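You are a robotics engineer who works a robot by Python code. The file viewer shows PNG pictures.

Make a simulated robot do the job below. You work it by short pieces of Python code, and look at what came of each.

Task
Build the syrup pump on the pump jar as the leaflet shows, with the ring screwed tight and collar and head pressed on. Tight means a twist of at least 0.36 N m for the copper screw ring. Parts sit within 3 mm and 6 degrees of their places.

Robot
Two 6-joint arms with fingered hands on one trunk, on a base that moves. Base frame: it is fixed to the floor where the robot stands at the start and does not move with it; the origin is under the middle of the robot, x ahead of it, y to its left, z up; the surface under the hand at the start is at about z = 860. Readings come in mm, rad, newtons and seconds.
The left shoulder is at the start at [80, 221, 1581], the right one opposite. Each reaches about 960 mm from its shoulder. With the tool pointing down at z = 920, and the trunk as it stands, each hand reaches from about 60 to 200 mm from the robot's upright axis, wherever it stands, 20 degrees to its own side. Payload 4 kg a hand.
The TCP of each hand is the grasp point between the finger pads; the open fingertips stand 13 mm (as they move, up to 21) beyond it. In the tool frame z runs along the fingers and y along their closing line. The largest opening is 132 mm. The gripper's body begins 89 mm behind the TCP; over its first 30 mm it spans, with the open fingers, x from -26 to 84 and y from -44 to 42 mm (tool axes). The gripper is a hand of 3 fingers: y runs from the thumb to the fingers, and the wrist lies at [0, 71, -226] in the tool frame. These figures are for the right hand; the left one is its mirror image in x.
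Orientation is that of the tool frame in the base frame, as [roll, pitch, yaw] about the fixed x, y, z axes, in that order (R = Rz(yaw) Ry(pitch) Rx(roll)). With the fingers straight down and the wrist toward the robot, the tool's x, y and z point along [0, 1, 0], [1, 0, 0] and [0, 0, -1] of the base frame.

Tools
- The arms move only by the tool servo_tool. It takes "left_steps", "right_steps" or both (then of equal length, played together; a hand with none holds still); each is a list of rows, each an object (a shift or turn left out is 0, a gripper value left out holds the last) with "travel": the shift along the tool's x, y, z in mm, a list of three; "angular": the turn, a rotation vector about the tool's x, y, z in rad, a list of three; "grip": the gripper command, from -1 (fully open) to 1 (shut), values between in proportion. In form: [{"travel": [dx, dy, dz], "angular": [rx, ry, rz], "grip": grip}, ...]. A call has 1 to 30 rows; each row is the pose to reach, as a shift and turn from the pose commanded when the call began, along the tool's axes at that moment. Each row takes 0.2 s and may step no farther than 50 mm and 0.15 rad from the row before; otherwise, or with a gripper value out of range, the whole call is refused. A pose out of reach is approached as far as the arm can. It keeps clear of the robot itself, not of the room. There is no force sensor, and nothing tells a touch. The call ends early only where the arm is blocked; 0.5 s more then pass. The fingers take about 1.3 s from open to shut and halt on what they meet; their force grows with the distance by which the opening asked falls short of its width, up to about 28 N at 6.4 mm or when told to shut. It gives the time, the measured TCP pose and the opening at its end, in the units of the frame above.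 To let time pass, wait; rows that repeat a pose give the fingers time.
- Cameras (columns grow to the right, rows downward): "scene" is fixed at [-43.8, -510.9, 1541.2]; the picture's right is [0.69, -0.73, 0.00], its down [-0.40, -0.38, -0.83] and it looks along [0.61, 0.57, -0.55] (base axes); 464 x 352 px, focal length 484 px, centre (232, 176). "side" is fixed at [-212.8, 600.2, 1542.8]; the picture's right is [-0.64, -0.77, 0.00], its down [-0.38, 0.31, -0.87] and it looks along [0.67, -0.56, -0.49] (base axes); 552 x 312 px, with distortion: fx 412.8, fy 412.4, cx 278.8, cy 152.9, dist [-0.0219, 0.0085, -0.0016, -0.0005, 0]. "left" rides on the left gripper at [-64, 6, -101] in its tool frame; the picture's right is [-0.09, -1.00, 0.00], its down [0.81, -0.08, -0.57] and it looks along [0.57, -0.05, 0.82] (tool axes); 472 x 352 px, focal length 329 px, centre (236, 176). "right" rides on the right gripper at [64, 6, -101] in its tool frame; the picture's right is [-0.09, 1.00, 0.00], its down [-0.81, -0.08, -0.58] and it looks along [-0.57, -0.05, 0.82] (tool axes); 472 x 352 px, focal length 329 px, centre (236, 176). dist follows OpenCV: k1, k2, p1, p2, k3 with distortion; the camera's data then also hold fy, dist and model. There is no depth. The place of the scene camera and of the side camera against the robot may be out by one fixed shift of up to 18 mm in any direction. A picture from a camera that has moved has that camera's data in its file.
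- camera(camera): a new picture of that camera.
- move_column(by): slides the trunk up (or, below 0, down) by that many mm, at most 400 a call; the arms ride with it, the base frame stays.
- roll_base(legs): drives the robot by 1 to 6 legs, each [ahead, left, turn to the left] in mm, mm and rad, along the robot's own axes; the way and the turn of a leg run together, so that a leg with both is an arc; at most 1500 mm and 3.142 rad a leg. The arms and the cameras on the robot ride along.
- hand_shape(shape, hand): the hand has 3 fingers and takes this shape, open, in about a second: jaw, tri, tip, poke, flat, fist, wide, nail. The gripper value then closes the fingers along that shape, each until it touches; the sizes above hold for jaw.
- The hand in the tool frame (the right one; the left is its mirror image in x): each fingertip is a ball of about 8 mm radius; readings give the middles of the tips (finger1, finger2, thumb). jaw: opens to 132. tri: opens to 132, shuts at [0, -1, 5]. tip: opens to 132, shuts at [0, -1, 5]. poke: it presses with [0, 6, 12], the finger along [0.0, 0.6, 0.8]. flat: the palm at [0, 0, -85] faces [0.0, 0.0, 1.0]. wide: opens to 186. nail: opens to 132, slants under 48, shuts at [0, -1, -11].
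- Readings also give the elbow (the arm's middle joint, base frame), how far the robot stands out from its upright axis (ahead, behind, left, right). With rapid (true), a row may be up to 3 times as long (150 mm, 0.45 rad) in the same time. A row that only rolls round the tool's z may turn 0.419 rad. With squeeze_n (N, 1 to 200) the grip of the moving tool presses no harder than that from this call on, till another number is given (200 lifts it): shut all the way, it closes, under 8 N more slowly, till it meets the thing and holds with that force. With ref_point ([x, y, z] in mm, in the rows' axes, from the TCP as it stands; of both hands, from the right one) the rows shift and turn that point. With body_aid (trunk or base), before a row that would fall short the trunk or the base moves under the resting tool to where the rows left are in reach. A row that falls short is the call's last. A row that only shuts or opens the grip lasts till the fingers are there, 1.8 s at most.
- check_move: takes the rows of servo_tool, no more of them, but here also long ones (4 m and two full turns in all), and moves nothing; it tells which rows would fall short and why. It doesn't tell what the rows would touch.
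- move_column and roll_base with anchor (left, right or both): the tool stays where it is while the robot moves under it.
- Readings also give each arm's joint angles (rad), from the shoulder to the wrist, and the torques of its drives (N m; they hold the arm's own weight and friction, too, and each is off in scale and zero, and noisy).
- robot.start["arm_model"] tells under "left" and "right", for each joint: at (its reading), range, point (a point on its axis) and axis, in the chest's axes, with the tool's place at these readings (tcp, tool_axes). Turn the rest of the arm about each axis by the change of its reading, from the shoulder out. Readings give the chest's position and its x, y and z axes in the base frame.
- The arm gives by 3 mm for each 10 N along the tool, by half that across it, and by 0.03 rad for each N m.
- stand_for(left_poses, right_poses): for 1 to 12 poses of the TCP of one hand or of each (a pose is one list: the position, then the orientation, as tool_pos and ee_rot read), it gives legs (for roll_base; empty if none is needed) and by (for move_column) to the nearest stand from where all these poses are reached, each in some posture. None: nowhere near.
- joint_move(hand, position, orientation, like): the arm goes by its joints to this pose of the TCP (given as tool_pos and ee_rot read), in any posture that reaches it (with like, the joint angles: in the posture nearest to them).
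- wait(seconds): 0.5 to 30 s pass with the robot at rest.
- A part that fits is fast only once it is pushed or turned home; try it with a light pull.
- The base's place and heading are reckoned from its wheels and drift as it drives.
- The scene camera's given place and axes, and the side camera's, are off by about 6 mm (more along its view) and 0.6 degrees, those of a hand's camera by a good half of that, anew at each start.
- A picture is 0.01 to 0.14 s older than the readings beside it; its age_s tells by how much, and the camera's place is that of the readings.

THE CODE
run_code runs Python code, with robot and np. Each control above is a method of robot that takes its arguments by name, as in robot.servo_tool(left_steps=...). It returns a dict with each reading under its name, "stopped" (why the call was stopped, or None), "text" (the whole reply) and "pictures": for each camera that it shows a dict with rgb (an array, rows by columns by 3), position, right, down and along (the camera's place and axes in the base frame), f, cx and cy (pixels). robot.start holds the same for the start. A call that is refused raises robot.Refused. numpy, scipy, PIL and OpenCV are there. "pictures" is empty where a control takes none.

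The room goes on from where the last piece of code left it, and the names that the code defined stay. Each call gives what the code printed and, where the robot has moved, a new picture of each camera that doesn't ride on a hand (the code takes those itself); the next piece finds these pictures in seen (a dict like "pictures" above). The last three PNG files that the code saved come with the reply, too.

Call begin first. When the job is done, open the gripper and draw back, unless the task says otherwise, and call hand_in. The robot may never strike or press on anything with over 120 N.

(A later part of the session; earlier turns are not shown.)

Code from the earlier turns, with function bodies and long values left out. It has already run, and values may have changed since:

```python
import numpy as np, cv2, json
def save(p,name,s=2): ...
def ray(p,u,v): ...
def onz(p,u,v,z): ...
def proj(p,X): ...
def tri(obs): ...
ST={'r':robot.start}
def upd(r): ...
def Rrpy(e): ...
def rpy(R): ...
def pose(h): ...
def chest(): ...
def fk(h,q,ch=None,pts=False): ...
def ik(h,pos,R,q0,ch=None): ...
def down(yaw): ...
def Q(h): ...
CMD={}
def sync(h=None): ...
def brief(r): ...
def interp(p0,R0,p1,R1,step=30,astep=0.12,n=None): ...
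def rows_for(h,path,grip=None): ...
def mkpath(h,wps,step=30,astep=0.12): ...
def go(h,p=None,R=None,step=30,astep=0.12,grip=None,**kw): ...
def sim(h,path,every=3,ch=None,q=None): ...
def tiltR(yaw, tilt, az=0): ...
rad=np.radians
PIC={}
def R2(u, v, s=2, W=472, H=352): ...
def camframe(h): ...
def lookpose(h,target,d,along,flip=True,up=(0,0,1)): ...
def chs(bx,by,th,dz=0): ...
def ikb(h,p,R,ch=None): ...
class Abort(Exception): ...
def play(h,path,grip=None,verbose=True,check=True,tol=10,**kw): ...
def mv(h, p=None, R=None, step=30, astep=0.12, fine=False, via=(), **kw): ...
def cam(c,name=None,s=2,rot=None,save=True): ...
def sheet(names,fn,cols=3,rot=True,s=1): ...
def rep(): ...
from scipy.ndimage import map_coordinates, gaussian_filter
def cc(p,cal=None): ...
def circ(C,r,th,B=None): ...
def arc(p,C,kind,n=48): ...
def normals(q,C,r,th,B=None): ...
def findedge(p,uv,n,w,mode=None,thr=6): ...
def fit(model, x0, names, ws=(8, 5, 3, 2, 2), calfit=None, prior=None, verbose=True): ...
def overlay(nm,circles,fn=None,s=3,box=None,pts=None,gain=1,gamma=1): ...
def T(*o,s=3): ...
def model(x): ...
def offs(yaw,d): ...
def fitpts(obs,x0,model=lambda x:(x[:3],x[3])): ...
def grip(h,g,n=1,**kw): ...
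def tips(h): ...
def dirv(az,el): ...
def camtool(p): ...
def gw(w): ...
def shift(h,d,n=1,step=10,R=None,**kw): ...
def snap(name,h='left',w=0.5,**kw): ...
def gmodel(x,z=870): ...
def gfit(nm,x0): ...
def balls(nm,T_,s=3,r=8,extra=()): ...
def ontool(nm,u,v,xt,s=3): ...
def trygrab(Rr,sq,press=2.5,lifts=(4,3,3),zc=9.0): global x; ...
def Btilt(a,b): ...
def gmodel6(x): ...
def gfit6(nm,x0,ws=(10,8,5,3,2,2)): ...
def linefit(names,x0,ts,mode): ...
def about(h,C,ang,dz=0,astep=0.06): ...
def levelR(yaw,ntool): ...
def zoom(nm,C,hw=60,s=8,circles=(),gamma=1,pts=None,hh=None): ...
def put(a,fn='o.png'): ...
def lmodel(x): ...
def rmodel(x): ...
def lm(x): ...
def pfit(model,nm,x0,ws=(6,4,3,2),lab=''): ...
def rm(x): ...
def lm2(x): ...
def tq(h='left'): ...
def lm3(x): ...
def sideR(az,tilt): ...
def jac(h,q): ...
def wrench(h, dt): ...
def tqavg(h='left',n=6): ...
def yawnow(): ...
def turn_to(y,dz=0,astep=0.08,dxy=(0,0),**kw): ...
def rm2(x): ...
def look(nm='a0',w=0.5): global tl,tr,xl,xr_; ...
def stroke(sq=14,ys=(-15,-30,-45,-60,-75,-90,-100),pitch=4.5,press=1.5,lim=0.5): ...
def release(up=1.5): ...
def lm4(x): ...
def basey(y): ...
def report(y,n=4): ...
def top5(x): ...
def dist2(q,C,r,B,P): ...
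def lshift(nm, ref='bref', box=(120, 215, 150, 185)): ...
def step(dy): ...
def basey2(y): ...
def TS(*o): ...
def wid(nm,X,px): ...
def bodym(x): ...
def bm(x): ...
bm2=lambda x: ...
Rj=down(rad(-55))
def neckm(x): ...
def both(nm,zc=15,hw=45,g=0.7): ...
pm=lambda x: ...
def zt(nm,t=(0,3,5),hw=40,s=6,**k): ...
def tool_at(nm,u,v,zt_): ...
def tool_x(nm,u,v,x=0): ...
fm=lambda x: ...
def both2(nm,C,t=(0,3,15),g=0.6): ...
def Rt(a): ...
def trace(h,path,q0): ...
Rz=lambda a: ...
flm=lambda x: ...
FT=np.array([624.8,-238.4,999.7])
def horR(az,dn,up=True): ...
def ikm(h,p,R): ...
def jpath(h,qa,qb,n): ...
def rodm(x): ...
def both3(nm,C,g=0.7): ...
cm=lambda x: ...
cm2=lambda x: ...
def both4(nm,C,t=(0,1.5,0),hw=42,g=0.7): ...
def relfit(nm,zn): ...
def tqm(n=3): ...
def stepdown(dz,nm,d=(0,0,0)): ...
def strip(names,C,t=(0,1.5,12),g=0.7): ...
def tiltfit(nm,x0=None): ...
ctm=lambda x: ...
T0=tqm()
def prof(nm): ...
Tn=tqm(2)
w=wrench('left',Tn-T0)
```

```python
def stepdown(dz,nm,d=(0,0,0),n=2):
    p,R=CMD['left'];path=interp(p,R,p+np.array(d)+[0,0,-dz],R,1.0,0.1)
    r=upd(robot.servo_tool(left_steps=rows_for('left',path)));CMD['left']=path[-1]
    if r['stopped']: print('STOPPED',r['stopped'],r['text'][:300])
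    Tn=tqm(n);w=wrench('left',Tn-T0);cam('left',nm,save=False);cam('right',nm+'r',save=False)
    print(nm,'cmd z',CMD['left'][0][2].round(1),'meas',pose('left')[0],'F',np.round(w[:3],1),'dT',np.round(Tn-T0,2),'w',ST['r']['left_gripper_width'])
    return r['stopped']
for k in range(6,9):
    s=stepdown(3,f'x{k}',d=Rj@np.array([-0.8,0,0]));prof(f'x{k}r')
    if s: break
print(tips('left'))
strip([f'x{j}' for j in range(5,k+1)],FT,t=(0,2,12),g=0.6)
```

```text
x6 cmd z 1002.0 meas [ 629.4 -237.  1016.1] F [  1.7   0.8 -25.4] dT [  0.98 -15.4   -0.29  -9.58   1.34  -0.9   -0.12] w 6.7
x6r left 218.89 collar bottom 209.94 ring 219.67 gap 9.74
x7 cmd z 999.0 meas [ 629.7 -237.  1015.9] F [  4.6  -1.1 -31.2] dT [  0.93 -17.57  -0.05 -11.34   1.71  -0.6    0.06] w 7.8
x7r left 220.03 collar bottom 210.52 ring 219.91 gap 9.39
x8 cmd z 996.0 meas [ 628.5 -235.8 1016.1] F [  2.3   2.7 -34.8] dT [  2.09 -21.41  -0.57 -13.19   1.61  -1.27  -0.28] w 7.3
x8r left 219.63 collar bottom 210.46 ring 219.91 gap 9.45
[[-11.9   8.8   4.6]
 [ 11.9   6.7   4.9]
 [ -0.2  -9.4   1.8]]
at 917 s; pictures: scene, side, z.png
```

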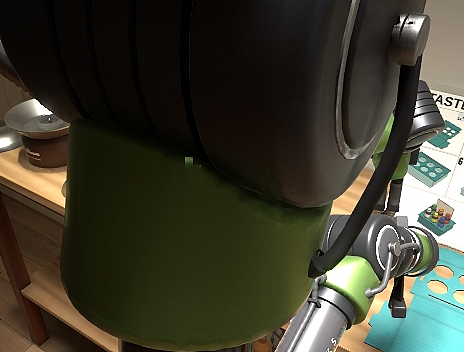

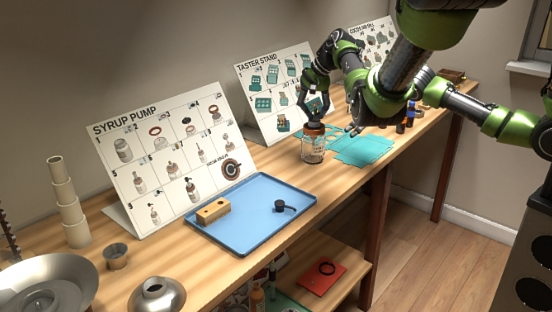

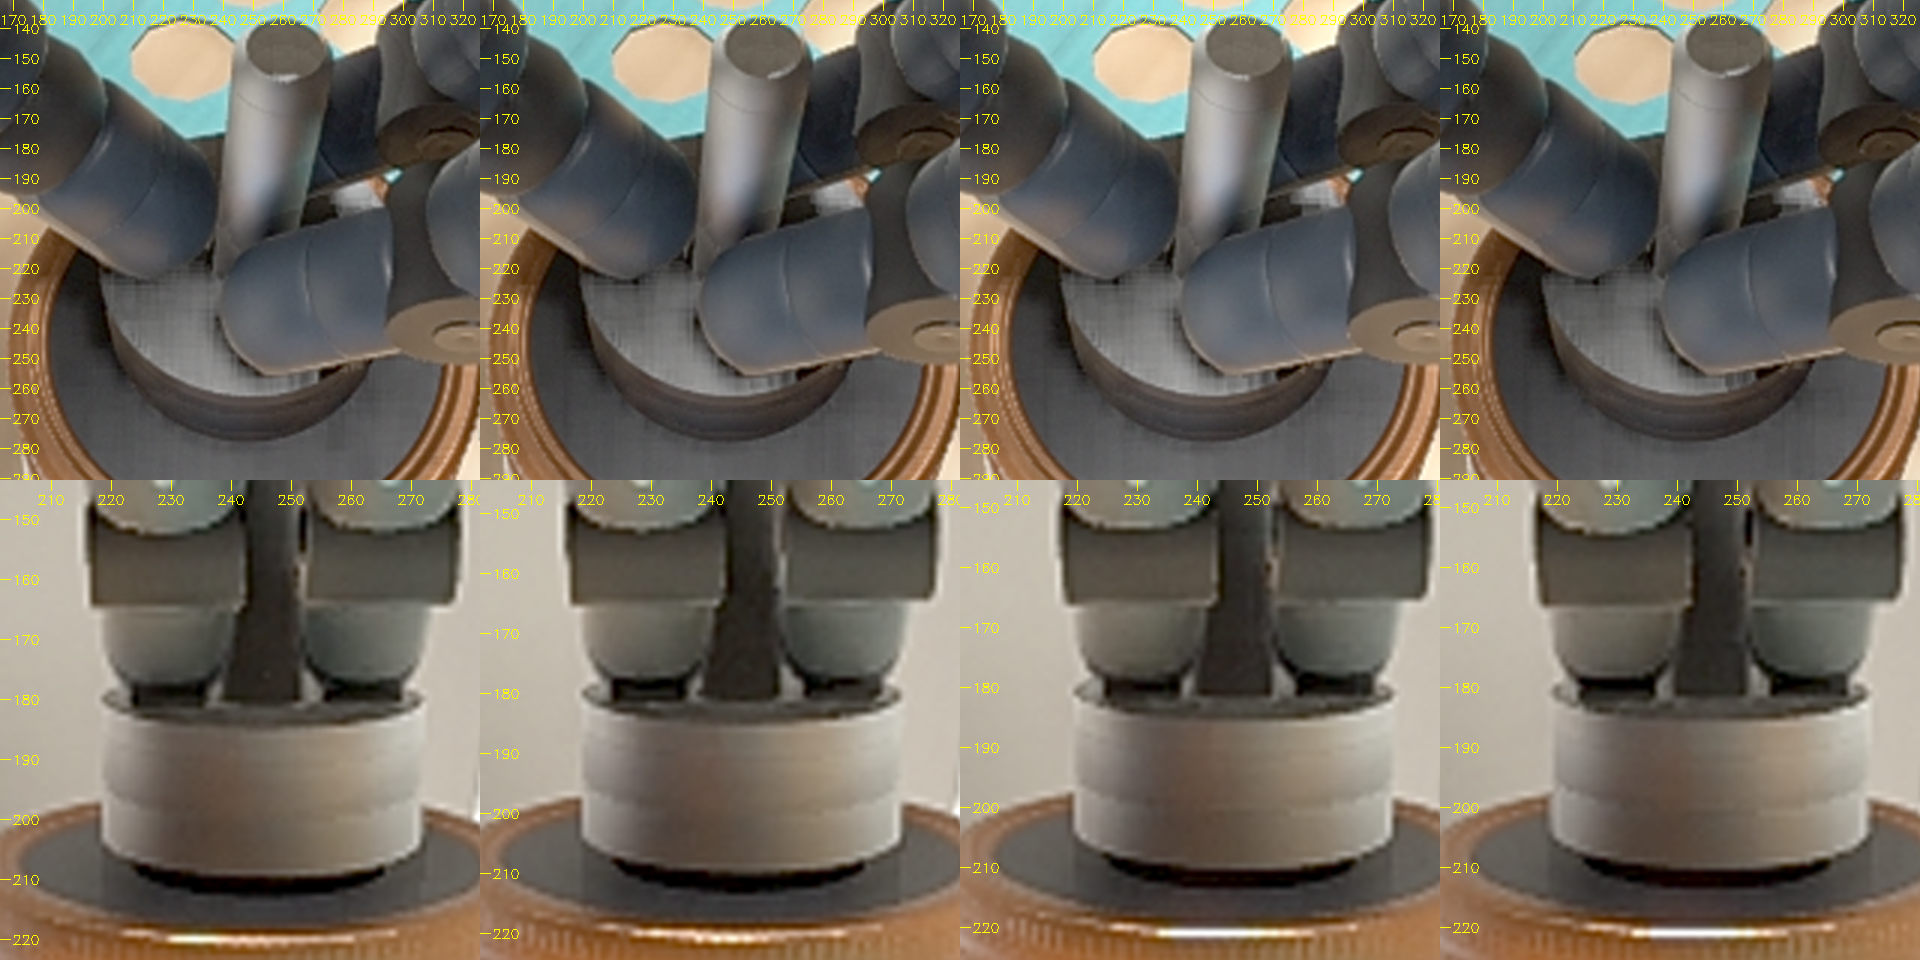

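```python
p,R=CMD['left']
path=interp(p,R,p+Rj@np.array([4.4,0,0])+[0,0,15],R,1.5,0.1);p=path[-1][0]
path+=interp(p,R,p+[0,0,16],R,1.5,0.1)
r=upd(robot.servo_tool(left_steps=rows_for('left',path)));CMD['left']=path[-1];print(r['stopped'],pose('left')[0],CMD['left'][0])
r=grip('left',gw(50),squeeze_n=8)
both4('y0',FT+[0,0,10],t=(0,2,22),hw=70,g=0.6);prof('y0r')
x,t=pfit(ctm,'y0',np.r_[FT[:2],1003.1])
```

```text
None [ 628.3 -237.2 1028.5] [ 628.01 -236.4  1027.  ]
y0r left 217.48 collar bottom 208.59 ring 218.85 gap 10.25
y0  [ 625.82 -238.15 1003.62] tool [ 0.21  2.34 24.97]
at 923 s; pictures: scene, side, z.png
```

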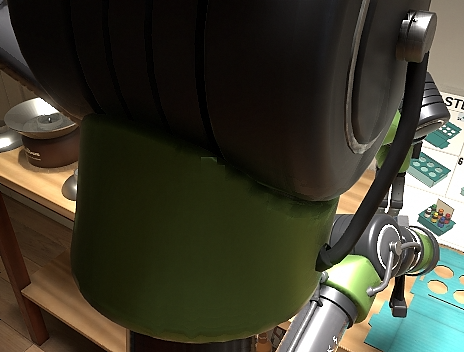

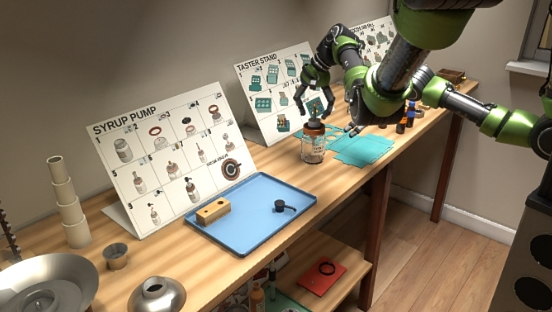

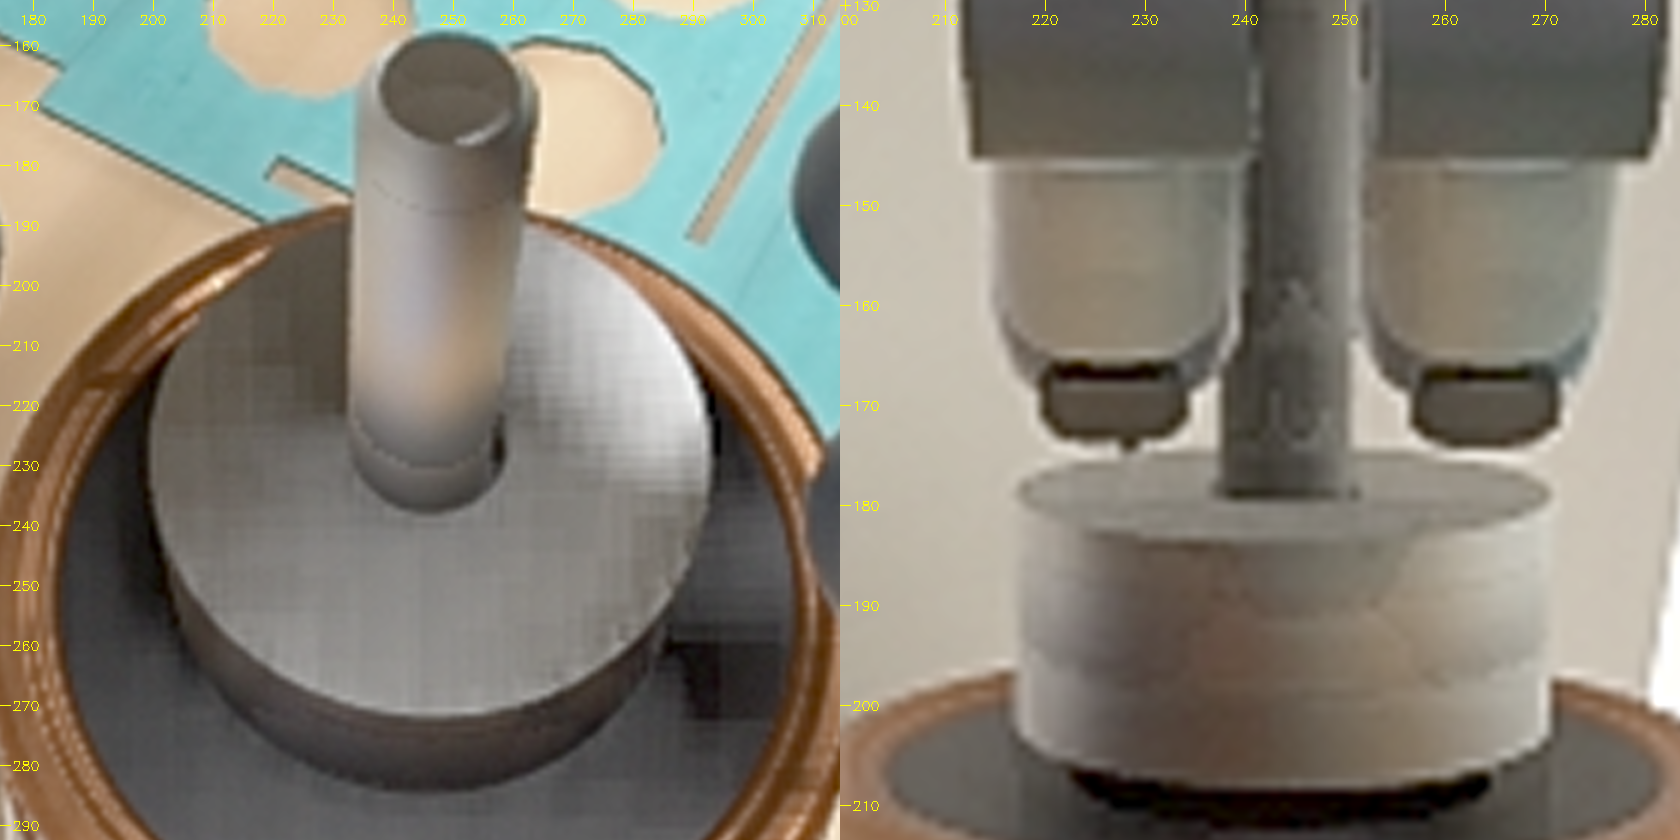

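```python
shift('left',Rj@np.array([0,1.0,0])+[0,0,-14],step=4)
shift('left',[0,0,-11.5],step=3)
snap('y1');x,t=pfit(ctm,'y1',x)
r=grip('left',1,squeeze_n=5);print(r['left_gripper_width'],tips('left'))
r=grip('left',1,n=2,squeeze_n=10);print(r['left_gripper_width'],tips('left'))
T0=tqm();cam('left','y2',save=False);cam('right','y2r',save=False)
stepdown(-3,'y3');stepdown(-2.5,'y4')
strip(['y2','y3','y4'],FT-[0,0,10],t=(0,2,12),g=0.6)
```

```text
left at [ 626.7 -237.4 1012.9] rpy [179.91   0.06 -55.  ] err [-0.49 -0.43 -0.1 ] aerr [-0.01  0.11 -0.  ] w 48.8 t 924.5
left at [ 627.2 -237.2 1003.7] rpy [179.91   0.06 -55.  ] err [ 0.01 -0.23  2.2 ] aerr [-0.01  0.11 -0.  ] w 48.8 t 925.8
y1  [ 625.59 -237.21 1003.56] tool [-0.1   2.52 -0.48]
31.4 [[-11.4  25.    5.7]
 [ 11.8  23.6   7.3]
 [ -0.7 -24.    3.9]]
31.0 [[-12.   23.9   4.8]
 [ 12.1  23.7   5.3]
 [  0.1 -23.1   4.4]]
y3 cmd z 1004.5 meas [ 628.7 -236.5 1004.6] F [ 1.  -2.2  0.6] dT [-0.73  0.99  0.09  0.23  0.1   0.05  0.04] w 31.2
y4 cmd z 1007.0 meas [ 628.8 -236.8 1007.7] F [-0.1 -0.9  0.9] dT [-0.52  0.68 -0.19  0.33  0.09  0.05 -0.01] w 31.2
at 934 s; pictures: scene, side, z.png
```

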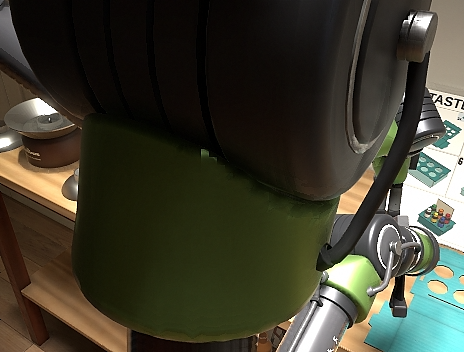

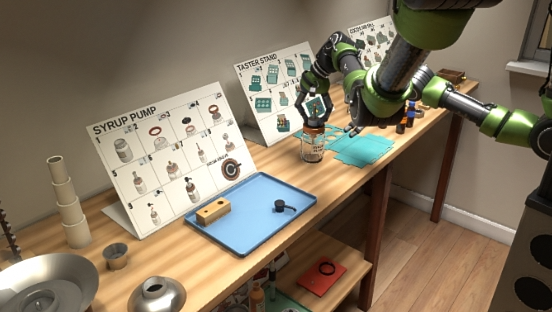

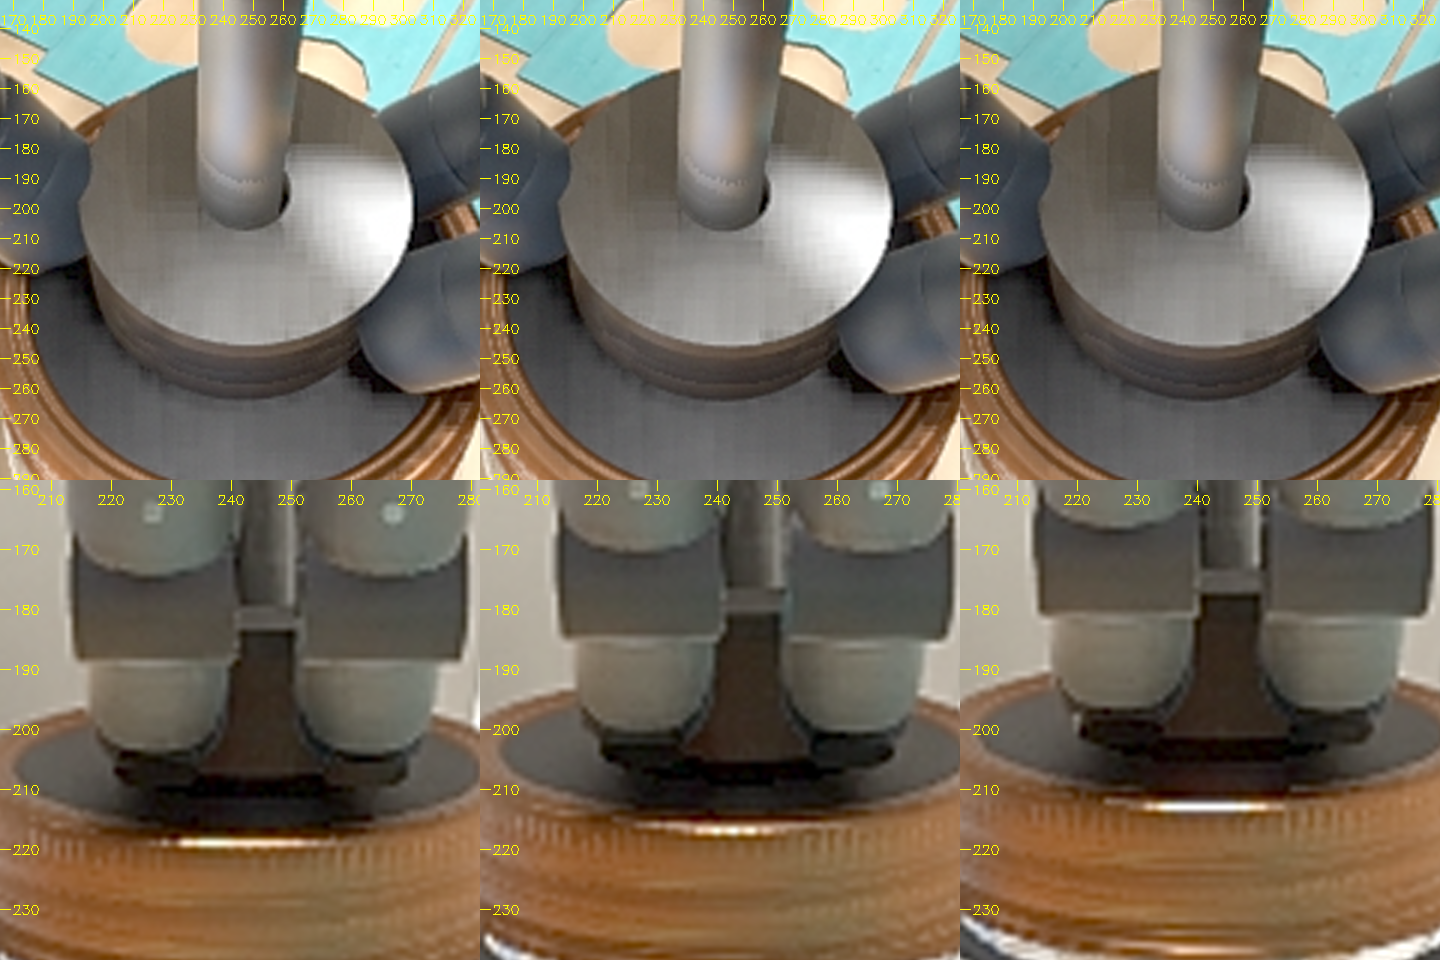

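```python
shift('left',[0,0,-6],step=1)
r=grip('left',gw(38),n=2,squeeze_n=10);r=grip('left',gw(56),n=1)
shift('left',[0,0,80],step=8)
snap('y5');cam('right','y5r',save=False);prof('y5r')
HD=np.array([481.9,25.0,887.5])
mv('left',HD+[0,0,75],down(rad(-60)),via=[([520,-60,1080],Rj)],step=25)
snap('h1')
mv('left',HD+[-10,-25,60],down(rad(0)),step=20)
snap('h2')
sheet(['y5','y5r','h1','h2'],'z.png',cols=2,s=2)
```

```text
left at [ 627.2 -237.5 1000.8] rpy [179.91  -0.06 -55.  ] err [ 0.01 -0.53 -0.2 ] aerr [-0.1   0.04 -0.  ] w 31.3 t 935.8
left at [ 627.5 -236.1 1080.9] rpy [179.91   0.06 -55.  ] err [ 0.31  0.87 -0.1 ] aerr [-0.01  0.11 -0.  ] w 54.9 t 940.4
y5r left 218.47 collar bottom 207.97 ring 217.95 gap 9.98
left at [483.8  24.9 962.7] rpy [-179.85    0.06  -59.99] err [ 1.9 -0.1  0.2] aerr [ 0.12 -0.1   0.01] w 55.0 t 945.2
left at [468.9  -1.8 948.6] rpy [179.79  -0.17  -0.11] err [-3.  -1.8  1.1] aerr [-0.21 -0.17 -0.11] w 55.0 t 948.0
at 949 s; pictures: scene, side, z.png
```

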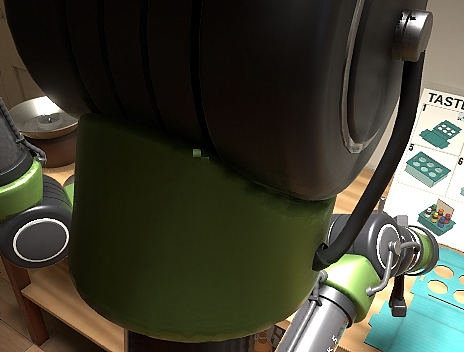

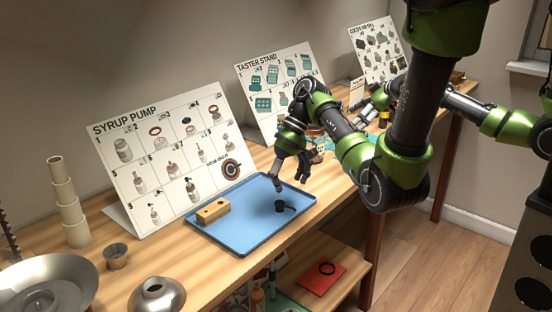

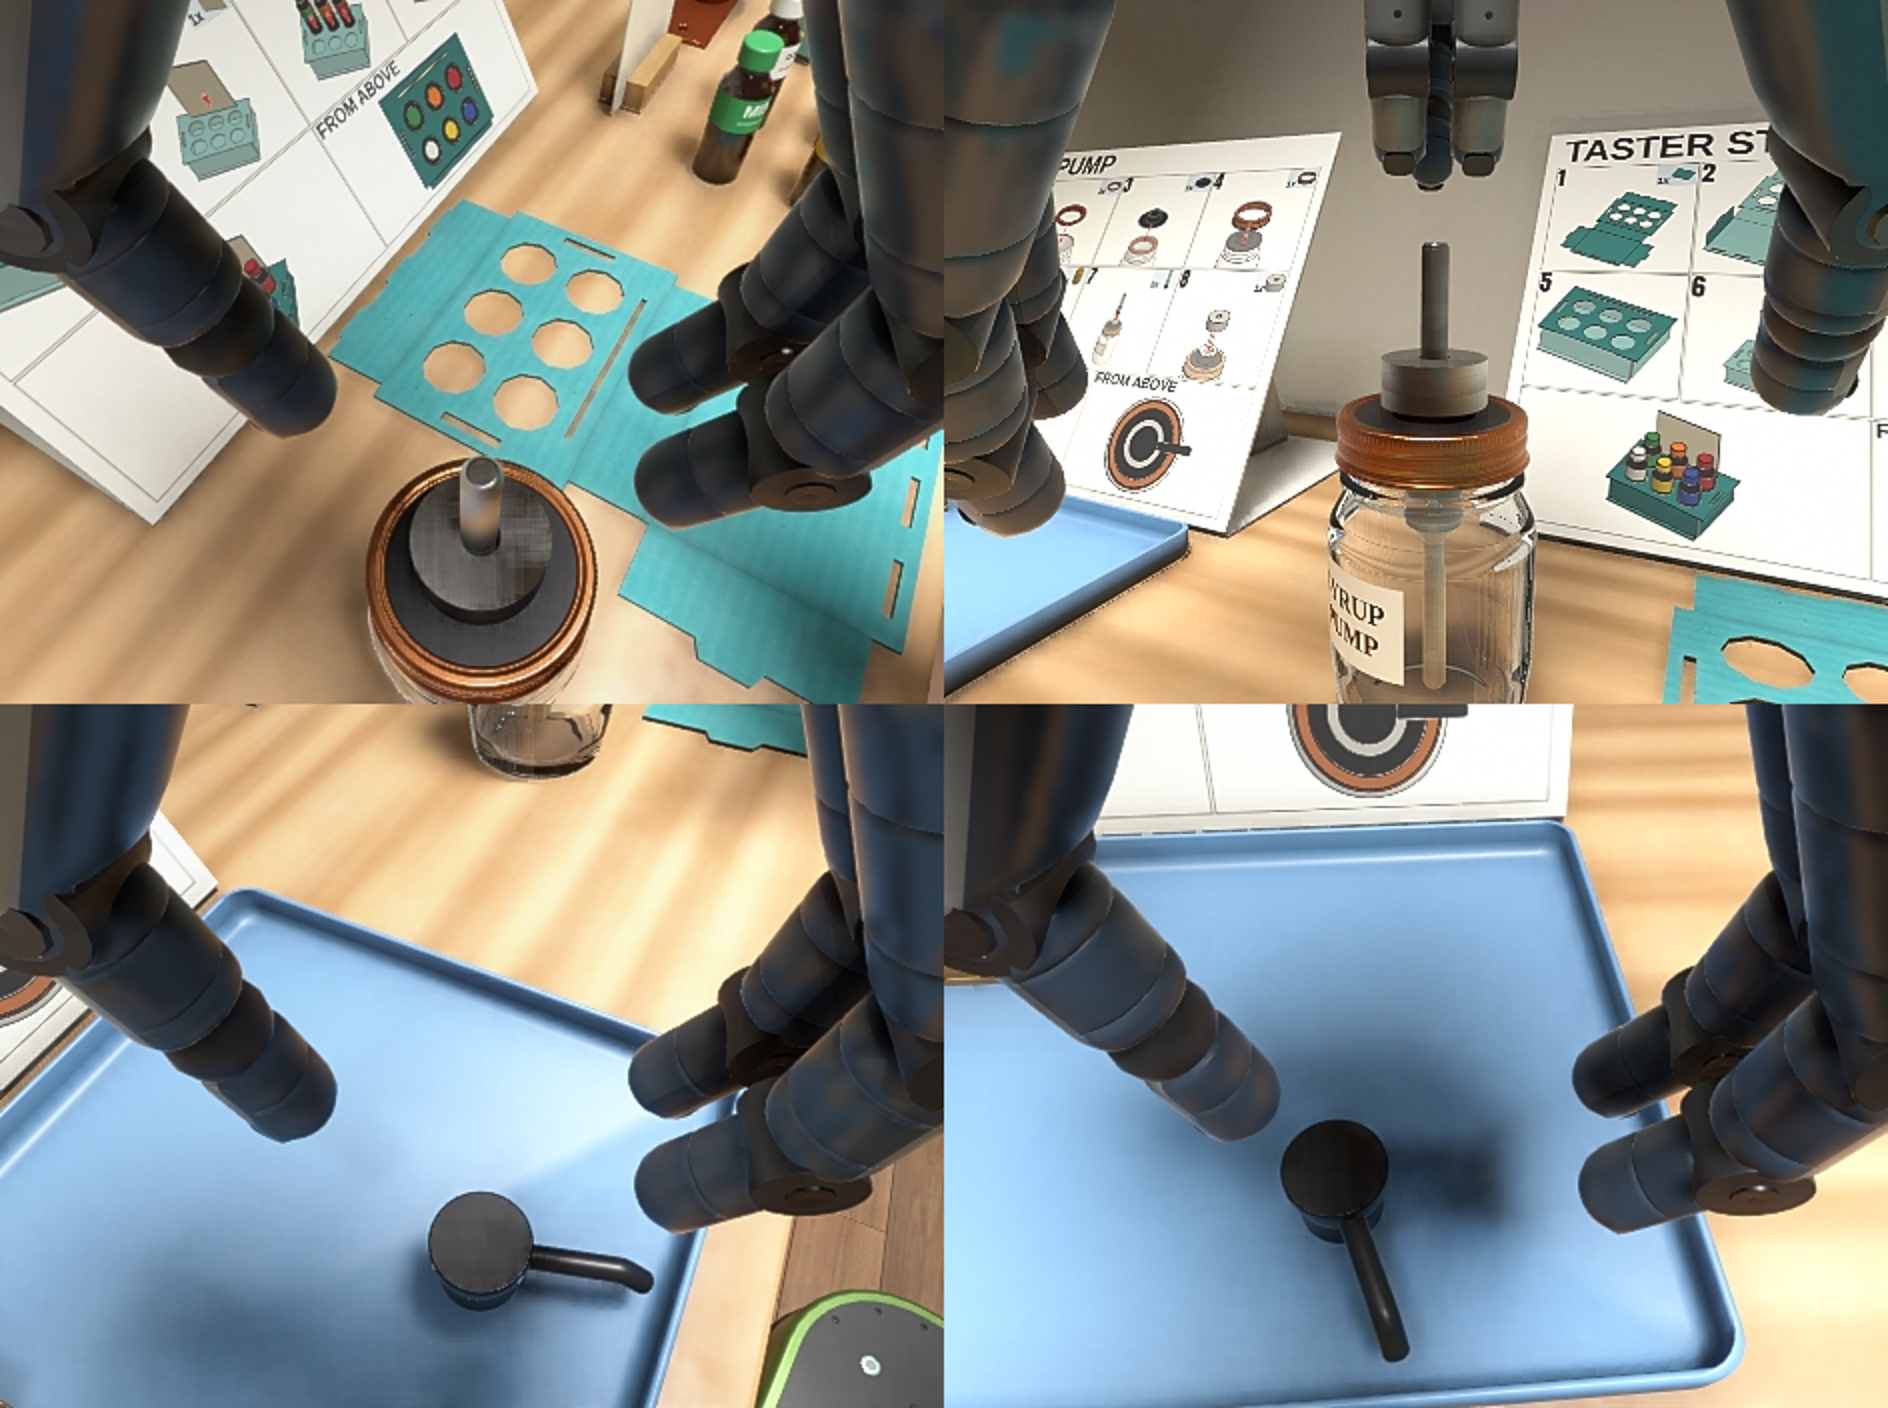

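```python
hm=lambda x:[(np.array(x[:3]),14.4,'far',None),(np.array(x[:3]),14.4,'near',None)]
hmz=lambda x:[(np.array([x[0],x[1],x[2]]),x[3],(-100,100),None)]
xh=fit(hmz,np.r_[HD,14.4],['h1','h2']);print(xh)
print('bend',T(('h1',625,1270-704),('h2',1385-944,1315-704),s=2),'tip',T(('h1',645,1281-704),('h2',1395-944,1350-704),s=2))
qn=Q('left')
for nm,p in (('tray',[482,25,885]),('tray',[482,25,960]),('jar',[626,-238,1050]),('jar',[626,-238,1085])):
    ok=[]
    for yaw in range(-120,100,5):
        q,e=ik('left',np.array(p,float),down(rad(yaw)),np.array([qn[0],qn[1],0,qn[3],-0.7,-1.4,np.clip(-1.6+rad(yaw),-2.9,2.9)]),None)
        if e<0.05 and q[5]<0: ok.append(yaw)
    print(nm,p,min(ok),max(ok))
Pl,Rl=lookpose('left',np.r_[FT[:2],915],270,dirv(-15,-25));print(Pl,Rl[:,2],ikb('left',Pl,Rl))
```

```text
med res {'h1': 0.28, 'h2': 0.25}
[481.8   25.2  887.32  14.44]
bend (array([446.21,   7.59, 883.12]), [array([-0., -0.]), array([-0.,  0.])]) tip (array([440.05,   4.53, 876.48]), [array([-0.1, -0.2]), array([-0.1,  0.2])])
tray [482, 25, 885] -85 25
tray [482, 25, 960] -85 5
jar [626, -238, 1050] -110 70
jar [626, -238, 1085] -110 -15
[ 490.74 -202.56  974.2 ] [ 0.48 -0.13 -0.87] (array([-0.83,  0.05,  0.  ,  1.74, -0.89, -1.69, -1.07]), np.float64(8.900675178961296e-12))
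at 949 s; pictures: none, as the robot has not moved
```

```python
mv('left',[470,-20,1010],None,step=25)
mv('left',Pl+[-15,10,15],Rl,via=[([470,-120,1020],Rl)],step=25)
snap('lab');overlay('lab',[],'z.png',s=3)
c,Cc=chest()
for dz in (0,80):
  for nm,p in (('tray',[482,25,882]),('jar',[626,-238,1048]),('jar',[626,-238,1075])):
    q=np.array([-0.4,0.3,0,1.5,-0.6,-1.4,-2.1]);rows=[]
    for rng_ in (range(-40,110,10),range(-40,-130,-10)):
        qq=q.copy()
        for yaw in rng_:
            qq,e=ik('left',np.array(p,float),down(rad(yaw)),qq,(c+[0,0,dz],Cc))
            rows.append((yaw,round(e,1),*np.round(qq[[3,4,5,6]],2)))
    print(dz,nm,p,'ok',sorted(set(r[0] for r in rows if r[1]<0.1)),'min q6',min(r[4] for r in rows))
```

```text
Traceback (most recent call last):
  File "code166", line 1, in <module>
    mv('left',[470,-20,1010],None,step=25)
    ~~^^^^^^^^^^^^^^^^^^^^^^^^^^^^^^^^^^^^
  File "code13", line 21, in mv
    sync(h);r=play(h,mkpath(h,list(via)+[(p,R)],step,astep),verbose=not fine,**kw)
              ~~~~^^^^^^^^^^^^^^^^^^^^^^^^^^^^^^^^^^^^^^^^^^^^^^^^^^^^^^^^^^^^^^^^
  File "code13", line 9, in play
    if 'every row is in reach' not in t: raise Abort('NOT IN REACH: '+t)
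                                         ^^^^^^^^^^^^^^^^^^^^^^^^^^^^^^^
Abort: NOT IN REACH: left hand would fall short: row 2, 3 (row 2: joint 5 at its end (1 is at the shoulder); short by 22.0 mm and 0.0 rad; the last pose is in reach with the trunk moved by 50.0 mm; with body_aid the robot looks for a place from which the rows are in reach)
left fingertips at the last pose, as now bent (base frame): [[459.0, -55.0, 1005.0], [483.0, -55.0, 1004.0], [471.0, 18.0, 1006.0]]
at 949 s; pictures: scene, side
```

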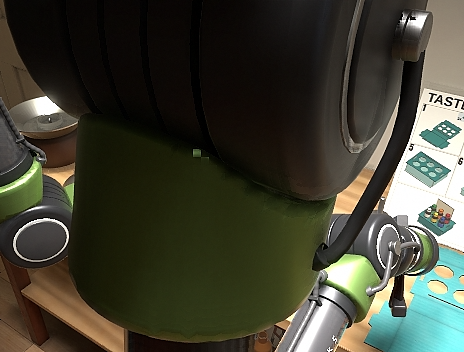

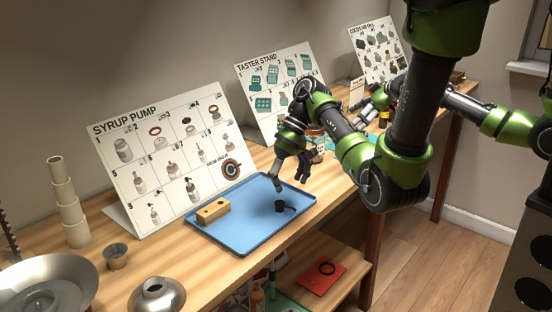

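```python
Pl,Rl=lookpose('left',np.r_[FT[:2],915],310,dirv(-32,-18));print(Pl,Rl[:,2])
mv('left',Pl,Rl,via=[([470,-40,965],Rl)],step=25)
snap('lab');overlay('lab',[],'z.png',s=3)
c,Cc=chest()
for dz in (0,80):
  for nm,p in (('tray',[482,25,882]),('jar',[626,-238,1048]),('jar',[626,-238,1075])):
    q=np.array([-0.4,0.3,0,1.5,-0.6,-1.4,-2.1]);rows=[]
    for rng_ in (range(-40,110,10),range(-40,-130,-10)):
        qq=q.copy()
        for yaw in rng_:
            qq,e=ik('left',np.array(p,float),down(rad(yaw)),qq,(c+[0,0,dz],Cc))
            rows.append((yaw,round(e,1),*np.round(qq[[3,4,5,6]],2)))
    print(dz,nm,p,'ok',sorted(set(r[0] for r in rows if r[1]<0.1)),'min q6',min(r[4] for r in rows))
```

```text
[ 469.57 -141.49  969.2 ] [ 0.51 -0.32 -0.8 ]
left at [ 470.6 -139.3  968.6] rpy [-175.73  -36.61  -38.33] err [ 1.03  2.19 -0.6 ] aerr [ 0.23 -0.06  0.49] w 55.0 t 951.7
0 tray [482, 25, 882] ok [-80, -70, -60, -50, -40, -30, -20, -10, 0, 10, 20] min q6 -2.01
0 jar [626, -238, 1048] ok [-110, -100, -90, -80, -70, -60, -50, -40, -30, -20, -10, 50, 70] min q6 -2.01
0 jar [626, -238, 1075] ok [-110, -100, -90, -80, -70, -60, -50, -40, -30, -20, -10] min q6 -2.01
80 tray [482, 25, 882] ok [-80, -70, -60, -50, -40, -30, -20, -10, 0, 10, 20, 30, 40, 50, 60, 70, 80, 90, 100] min q6 -2.0
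80 jar [626, -238, 1048] ok [-110, -100, -90, -80, -70, -60, -50, -40, -30, -20, -10, 0] min q6 -1.88
80 jar [626, -238, 1075] ok [-110, -100, -90, -80, -70, -60, -50, -40, -30, -20, -10, 0, 10] min q6 -1.94
at 952 s; pictures: scene, side, z.png
```

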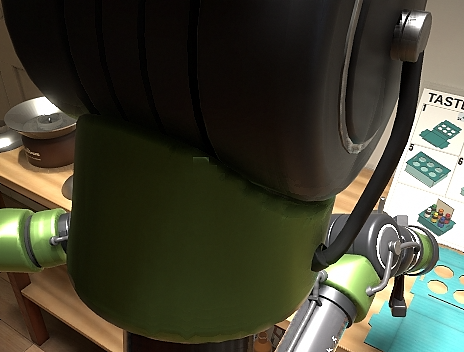

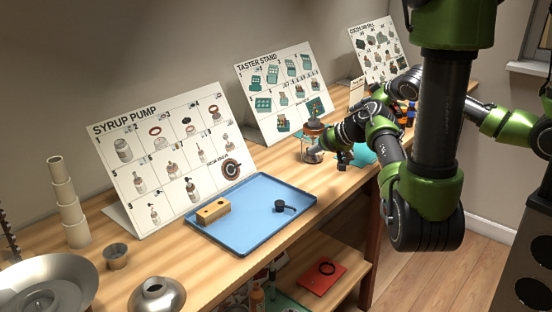

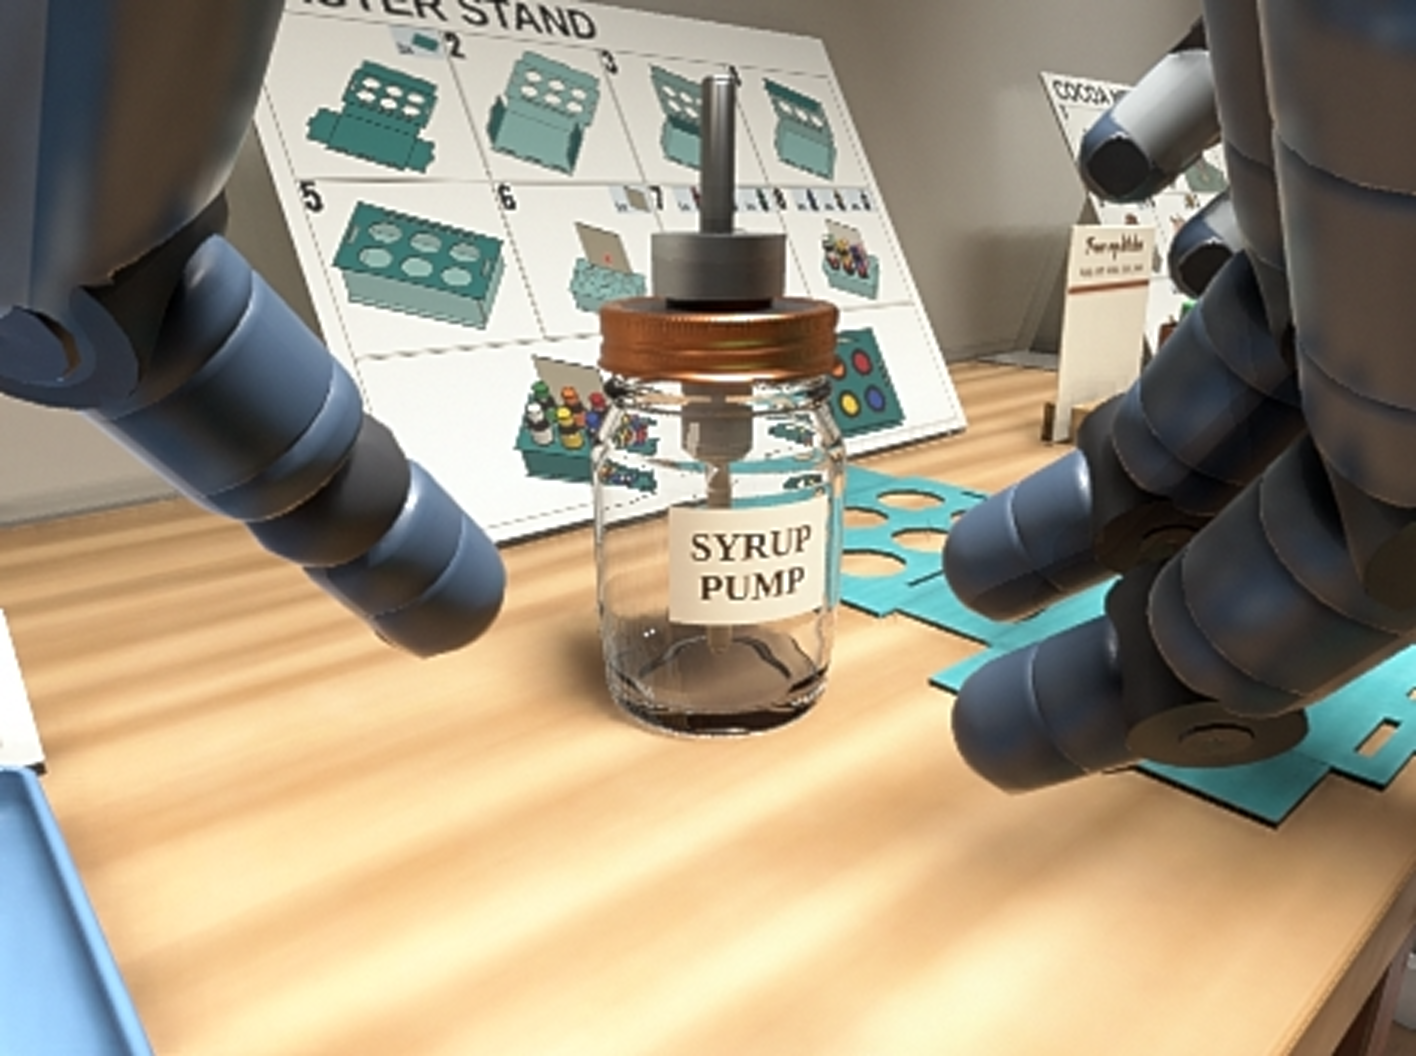

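```python
q=cc(PIC['lab'])
# jar axis from silhouette
oL,dL=ray(q,*R2(598,560,3));oR,dR=ray(q,*R2(839,560,3))
aL,aR=np.arctan2(dL[1],dL[0]),np.arctan2(dR[1],dR[0]);D=np.linalg.norm(np.array([625.5,-237])-oL[:2]);am=(aL+aR)/2;Rj_=D*np.sin(abs(aL-aR)/2);Cj=oL[:2]+D*np.array([np.cos(am),np.sin(am)]);print(Cj,Rj_)
def hit(u,v):
    o,d=ray(q,*R2(u,v,3));a=d[:2]@d[:2];b=(o[:2]-Cj)@d[:2];c=(o[:2]-Cj)@(o[:2]-Cj)-Rj_**2;t=(-b-np.sqrt(b*b-a*c))/a;X=o+t*d;return np.degrees(np.arctan2(*(X[:2]-Cj)[::-1]))%360
e=[hit(669,565),hit(827,560),hit(691,548),hit(811,542)];print(e,(e[0]+e[1])/2,(e[2]+e[3])/2)
a=np.asarray(PIC['u1']['rgb']).astype(np.uint8)[20:140,150:240];b=np.asarray(PIC['p1']['rgb']).astype(np.uint8)[::-1,::-1][10:130,260:350]
put(np.hstack([cv2.resize(i,None,fx=8,fy=8,interpolation=cv2.INTER_CUBIC) for i in (a,b)]),'z.png')
```

```text
[ 626.11 -236.04] 37.827952161625824
[np.float64(126.22749630019447), np.float64(205.33441451827784), np.float64(136.03902350582007), np.float64(191.83359061264446)] 165.78095540923616 163.93630705923226
at 952 s; pictures: z.png
```

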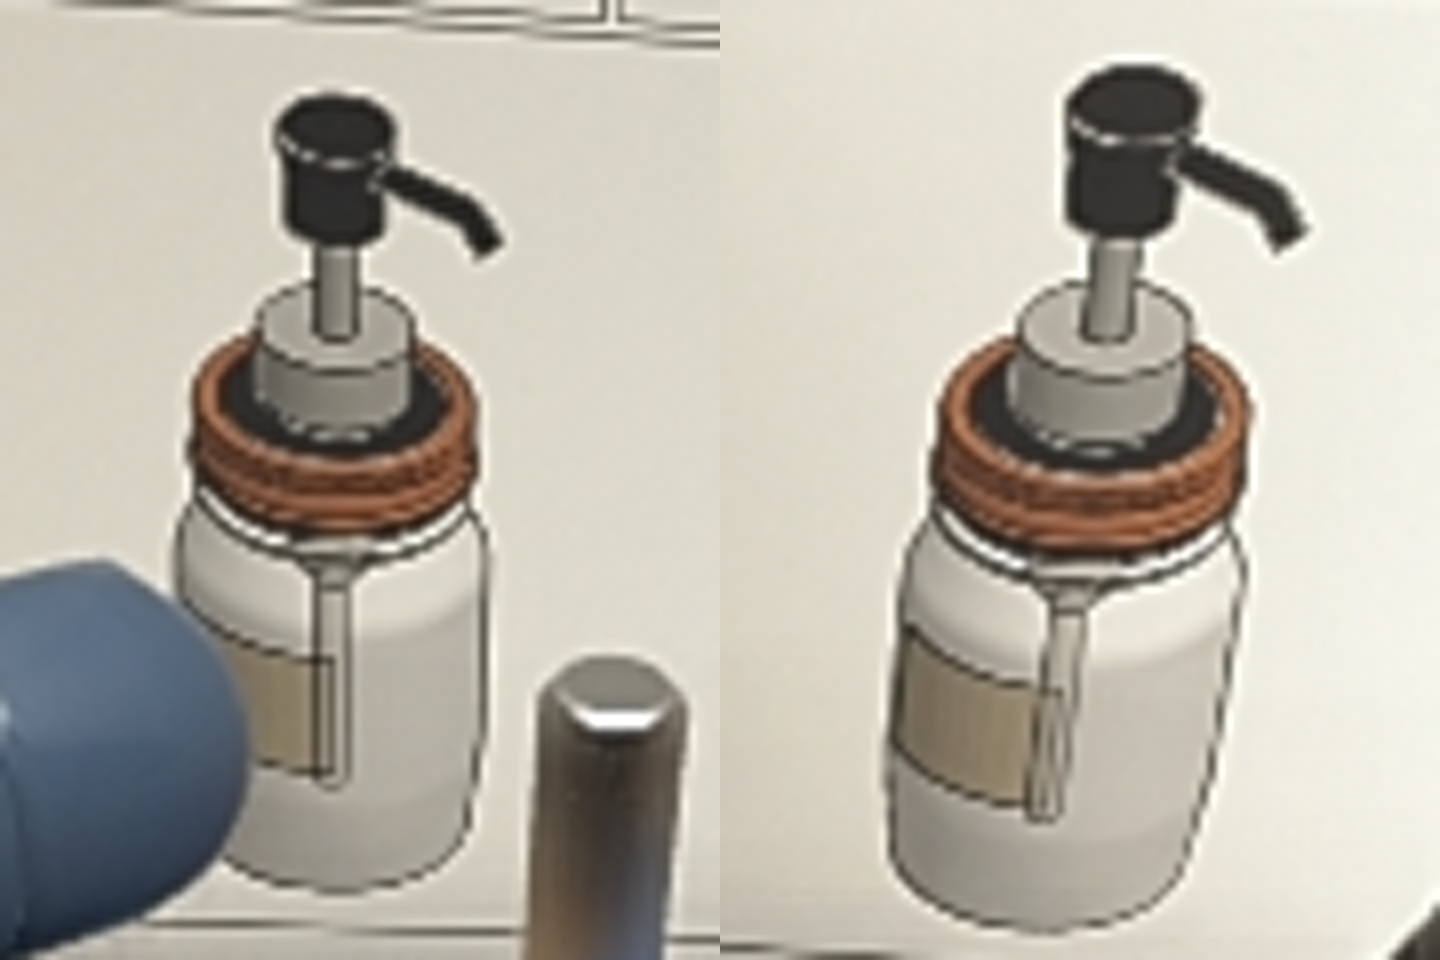

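```python
for p in ([520,20,880],[540,20,880],[560,0,880],[560,30,880],[575,0,880]):
    q=np.array([-0.3,0.3,0,1.5,-0.6,-1.4,-2.1]);out=[]
    for rng_ in (range(-40,101,10),range(-40,-110,-10)):
        qq=q.copy()
        for yaw in rng_:
            qq,e=ik('left',np.array(p,float),down(rad(yaw)),qq,None);out.append((yaw,e,qq[5],qq[6]))
    out=np.array(out);ok=out[out[:,1]<0.1]
    print(p,'yaw',ok[:,0].min(),ok[:,0].max(),'n',len(ok),len(out),'min q6',out[:,2].min().round(2))
```

```text
[520, 20, 880] yaw -80.0 30.0 n 13 22 min q6 -2.01
[540, 20, 880] yaw -80.0 30.0 n 13 22 min q6 -2.01
[560, 0, 880] yaw -90.0 30.0 n 14 22 min q6 -2.01
[560, 30, 880] yaw -80.0 40.0 n 14 22 min q6 -2.01
[575, 0, 880] yaw -90.0 40.0 n 15 22 min q6 -2.01
at 952 s; pictures: none, as the robot has not moved
```

```python
mv('left',[485,0,960],down(rad(-10)),step=25)
r=upd(robot.move_column(by=80));sync();print(r['text'][:200]);print(pose('left')[0],pose('right')[0],chest()[0])
Pr,Rr=lookpose('right',np.r_[FT[:2],1040],235,dirv(35,-5));print(Pr,ikb('right',Pr,Rr))
mv('right',Pr,Rr,step=15)
for p in ([482,25,880],[520,20,880],[550,20,880]):
    q=np.array([-0.3,0.3,0,1.5,-0.6,-1.4,-2.1]);out=[]
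    for rng_ in (range(-40,101,10),range(-40,-110,-10)):
        qq=q.copy()
        for yaw in rng_:
            qq,e=ik('left',np.array(p,float),down(rad(yaw)),qq,None);out.append((yaw,e,qq[5],qq[6]))
    out=np.array(out);ok=out[out[:,1]<0.1]
    print(p,'yaw',ok[:,0].min(),ok[:,0].max(),'n',len(ok),len(out),'min q6',out[:,2].min().round(2))
cam('right','rr',s=2)
```

```text
left at [486.2  -2.6 961.1] rpy [179.97  -0.23 -10.2 ] err [ 1.2 -2.6  1.1] aerr [-0.07 -0.22 -0.2 ] w 55.0 t 954.1
t: 955.5
left_tool_pos: [484.9, -2.2, 1040.9]
left_ee_rot: [-3.141, -0.002, -0.178]
left_gripper_width: 55.0
left_shape: jaw
left_fingertips: [[-11.6, 36.4, 5.1], [12.3, 35.6, 6.6], [0.1, -36.8, 3.3]]
[ 484.9   -2.2 1040.9] [ 529.  -298.7 1099.1] [  11.5 -167.2 1581.3]
[ 529.83 -304.9  1045.26] (array([-0.15, -0.32,  0.  ,  1.92, -0.57, -0.59, -1.48]), np.float64(1.2699709732056207e-12))
right at [ 530.  -305.2 1047.8] rpy [-173.38   49.79 -136.82] err [ 0.17 -0.3   2.54] aerr [-0.05 -0.3  -0.27] w 130.7 t 956.8
[482, 25, 880] yaw -80.0 100.0 n 20 22 min q6 -1.99
[520, 20, 880] yaw -90.0 100.0 n 21 22 min q6 -1.91
[550, 20, 880] yaw -80.0 100.0 n 20 22 min q6 -1.77
at 957 s; pictures: scene, side, rr.png
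```

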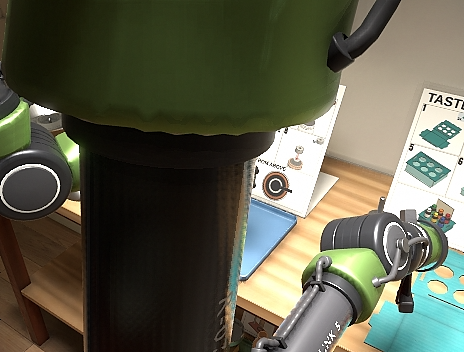

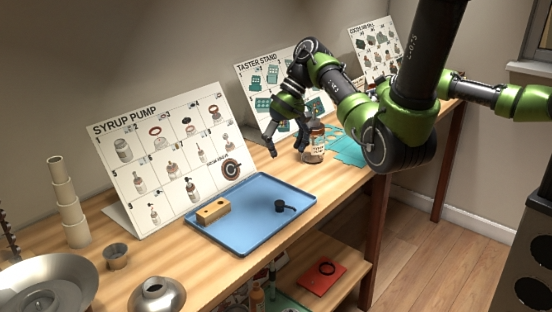

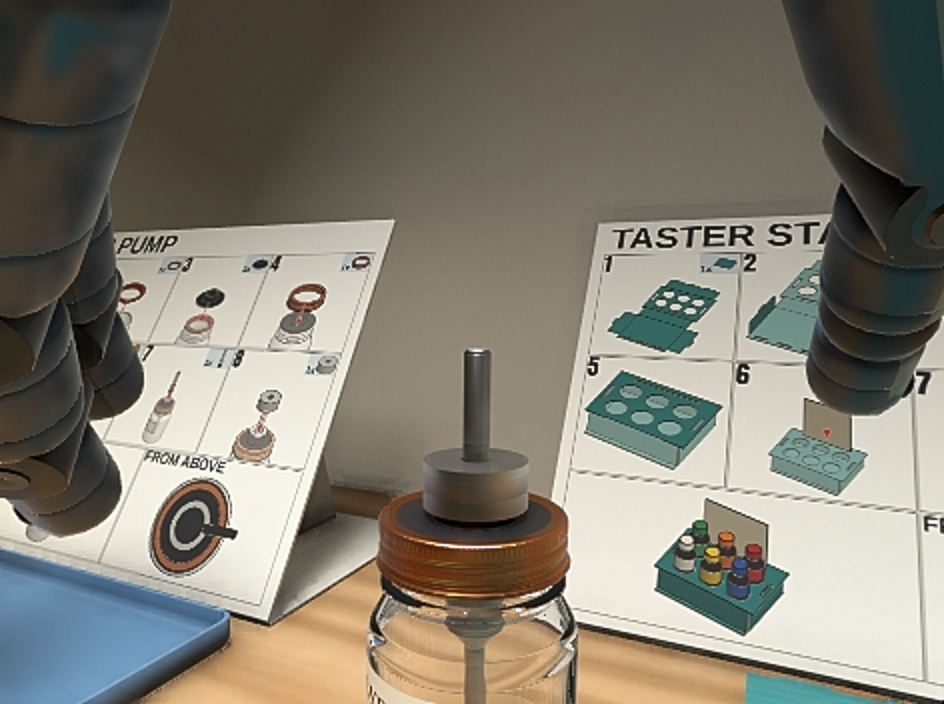

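```python
HD=xh[:3].copy();Rg=down(rad(20))
grip('left',gw(40),squeeze_n=5)
Pg=HD-Rg@np.array([0,1.45,0]);Pg[2]=879.5
mv('left',Pg+[0,0,30],Rg,via=[([484,15,940],down(rad(5)))],step=20)
snap('h3')
hm2=lambda x:[(np.array([x[0],x[1],887.3]),14.44,(-115,115),None)]
def headfit(nm,x0):
    x=fit(hm2,x0[:2],[nm],ws=(7,4,3,2),verbose=False);P,R=camtool(PIC[nm]);t=R.T@(np.r_[x,887.3]-P);print(nm,x,t);return x,t
x,t=headfit('h3',HD)
d=np.clip(Rg@np.array([t[0],t[1]-1.45,0]),-3,3)
shift('left',d+[0,0,-12],step=4)
shift('left',[0,0,-17],step=4)
snap('h4');x,t=headfit('h4',x)
overlay('h4',hm2(x),'z.png',s=3,gamma=0.6)
```

```text
left at [480.9  27.4 909.9] rpy [-179.74    0.4    19.88] err [-0.4   0.84  0.4 ] aerr [ 0.11  0.47 -0.12] w 40.5 t 960.5
h3 [483.82  24.03] [ 1.39  3.38 23.03]
left at [483.7  25.9 897.9] rpy [-179.85    0.29   20.  ] err [0.44 0.68 0.4 ] aerr [ 0.04  0.32 -0.  ] w 40.5 t 962.6
left at [482.9  25.  880.9] rpy [-179.85    0.4    20.  ] err [-0.36 -0.22  0.4 ] aerr [ 0.    0.43 -0.  ] w 40.5 t 964.0
h4 [481.68  24.66] [-1.26  0.99 -6.37]
at 964 s; pictures: scene, side, z.png
```

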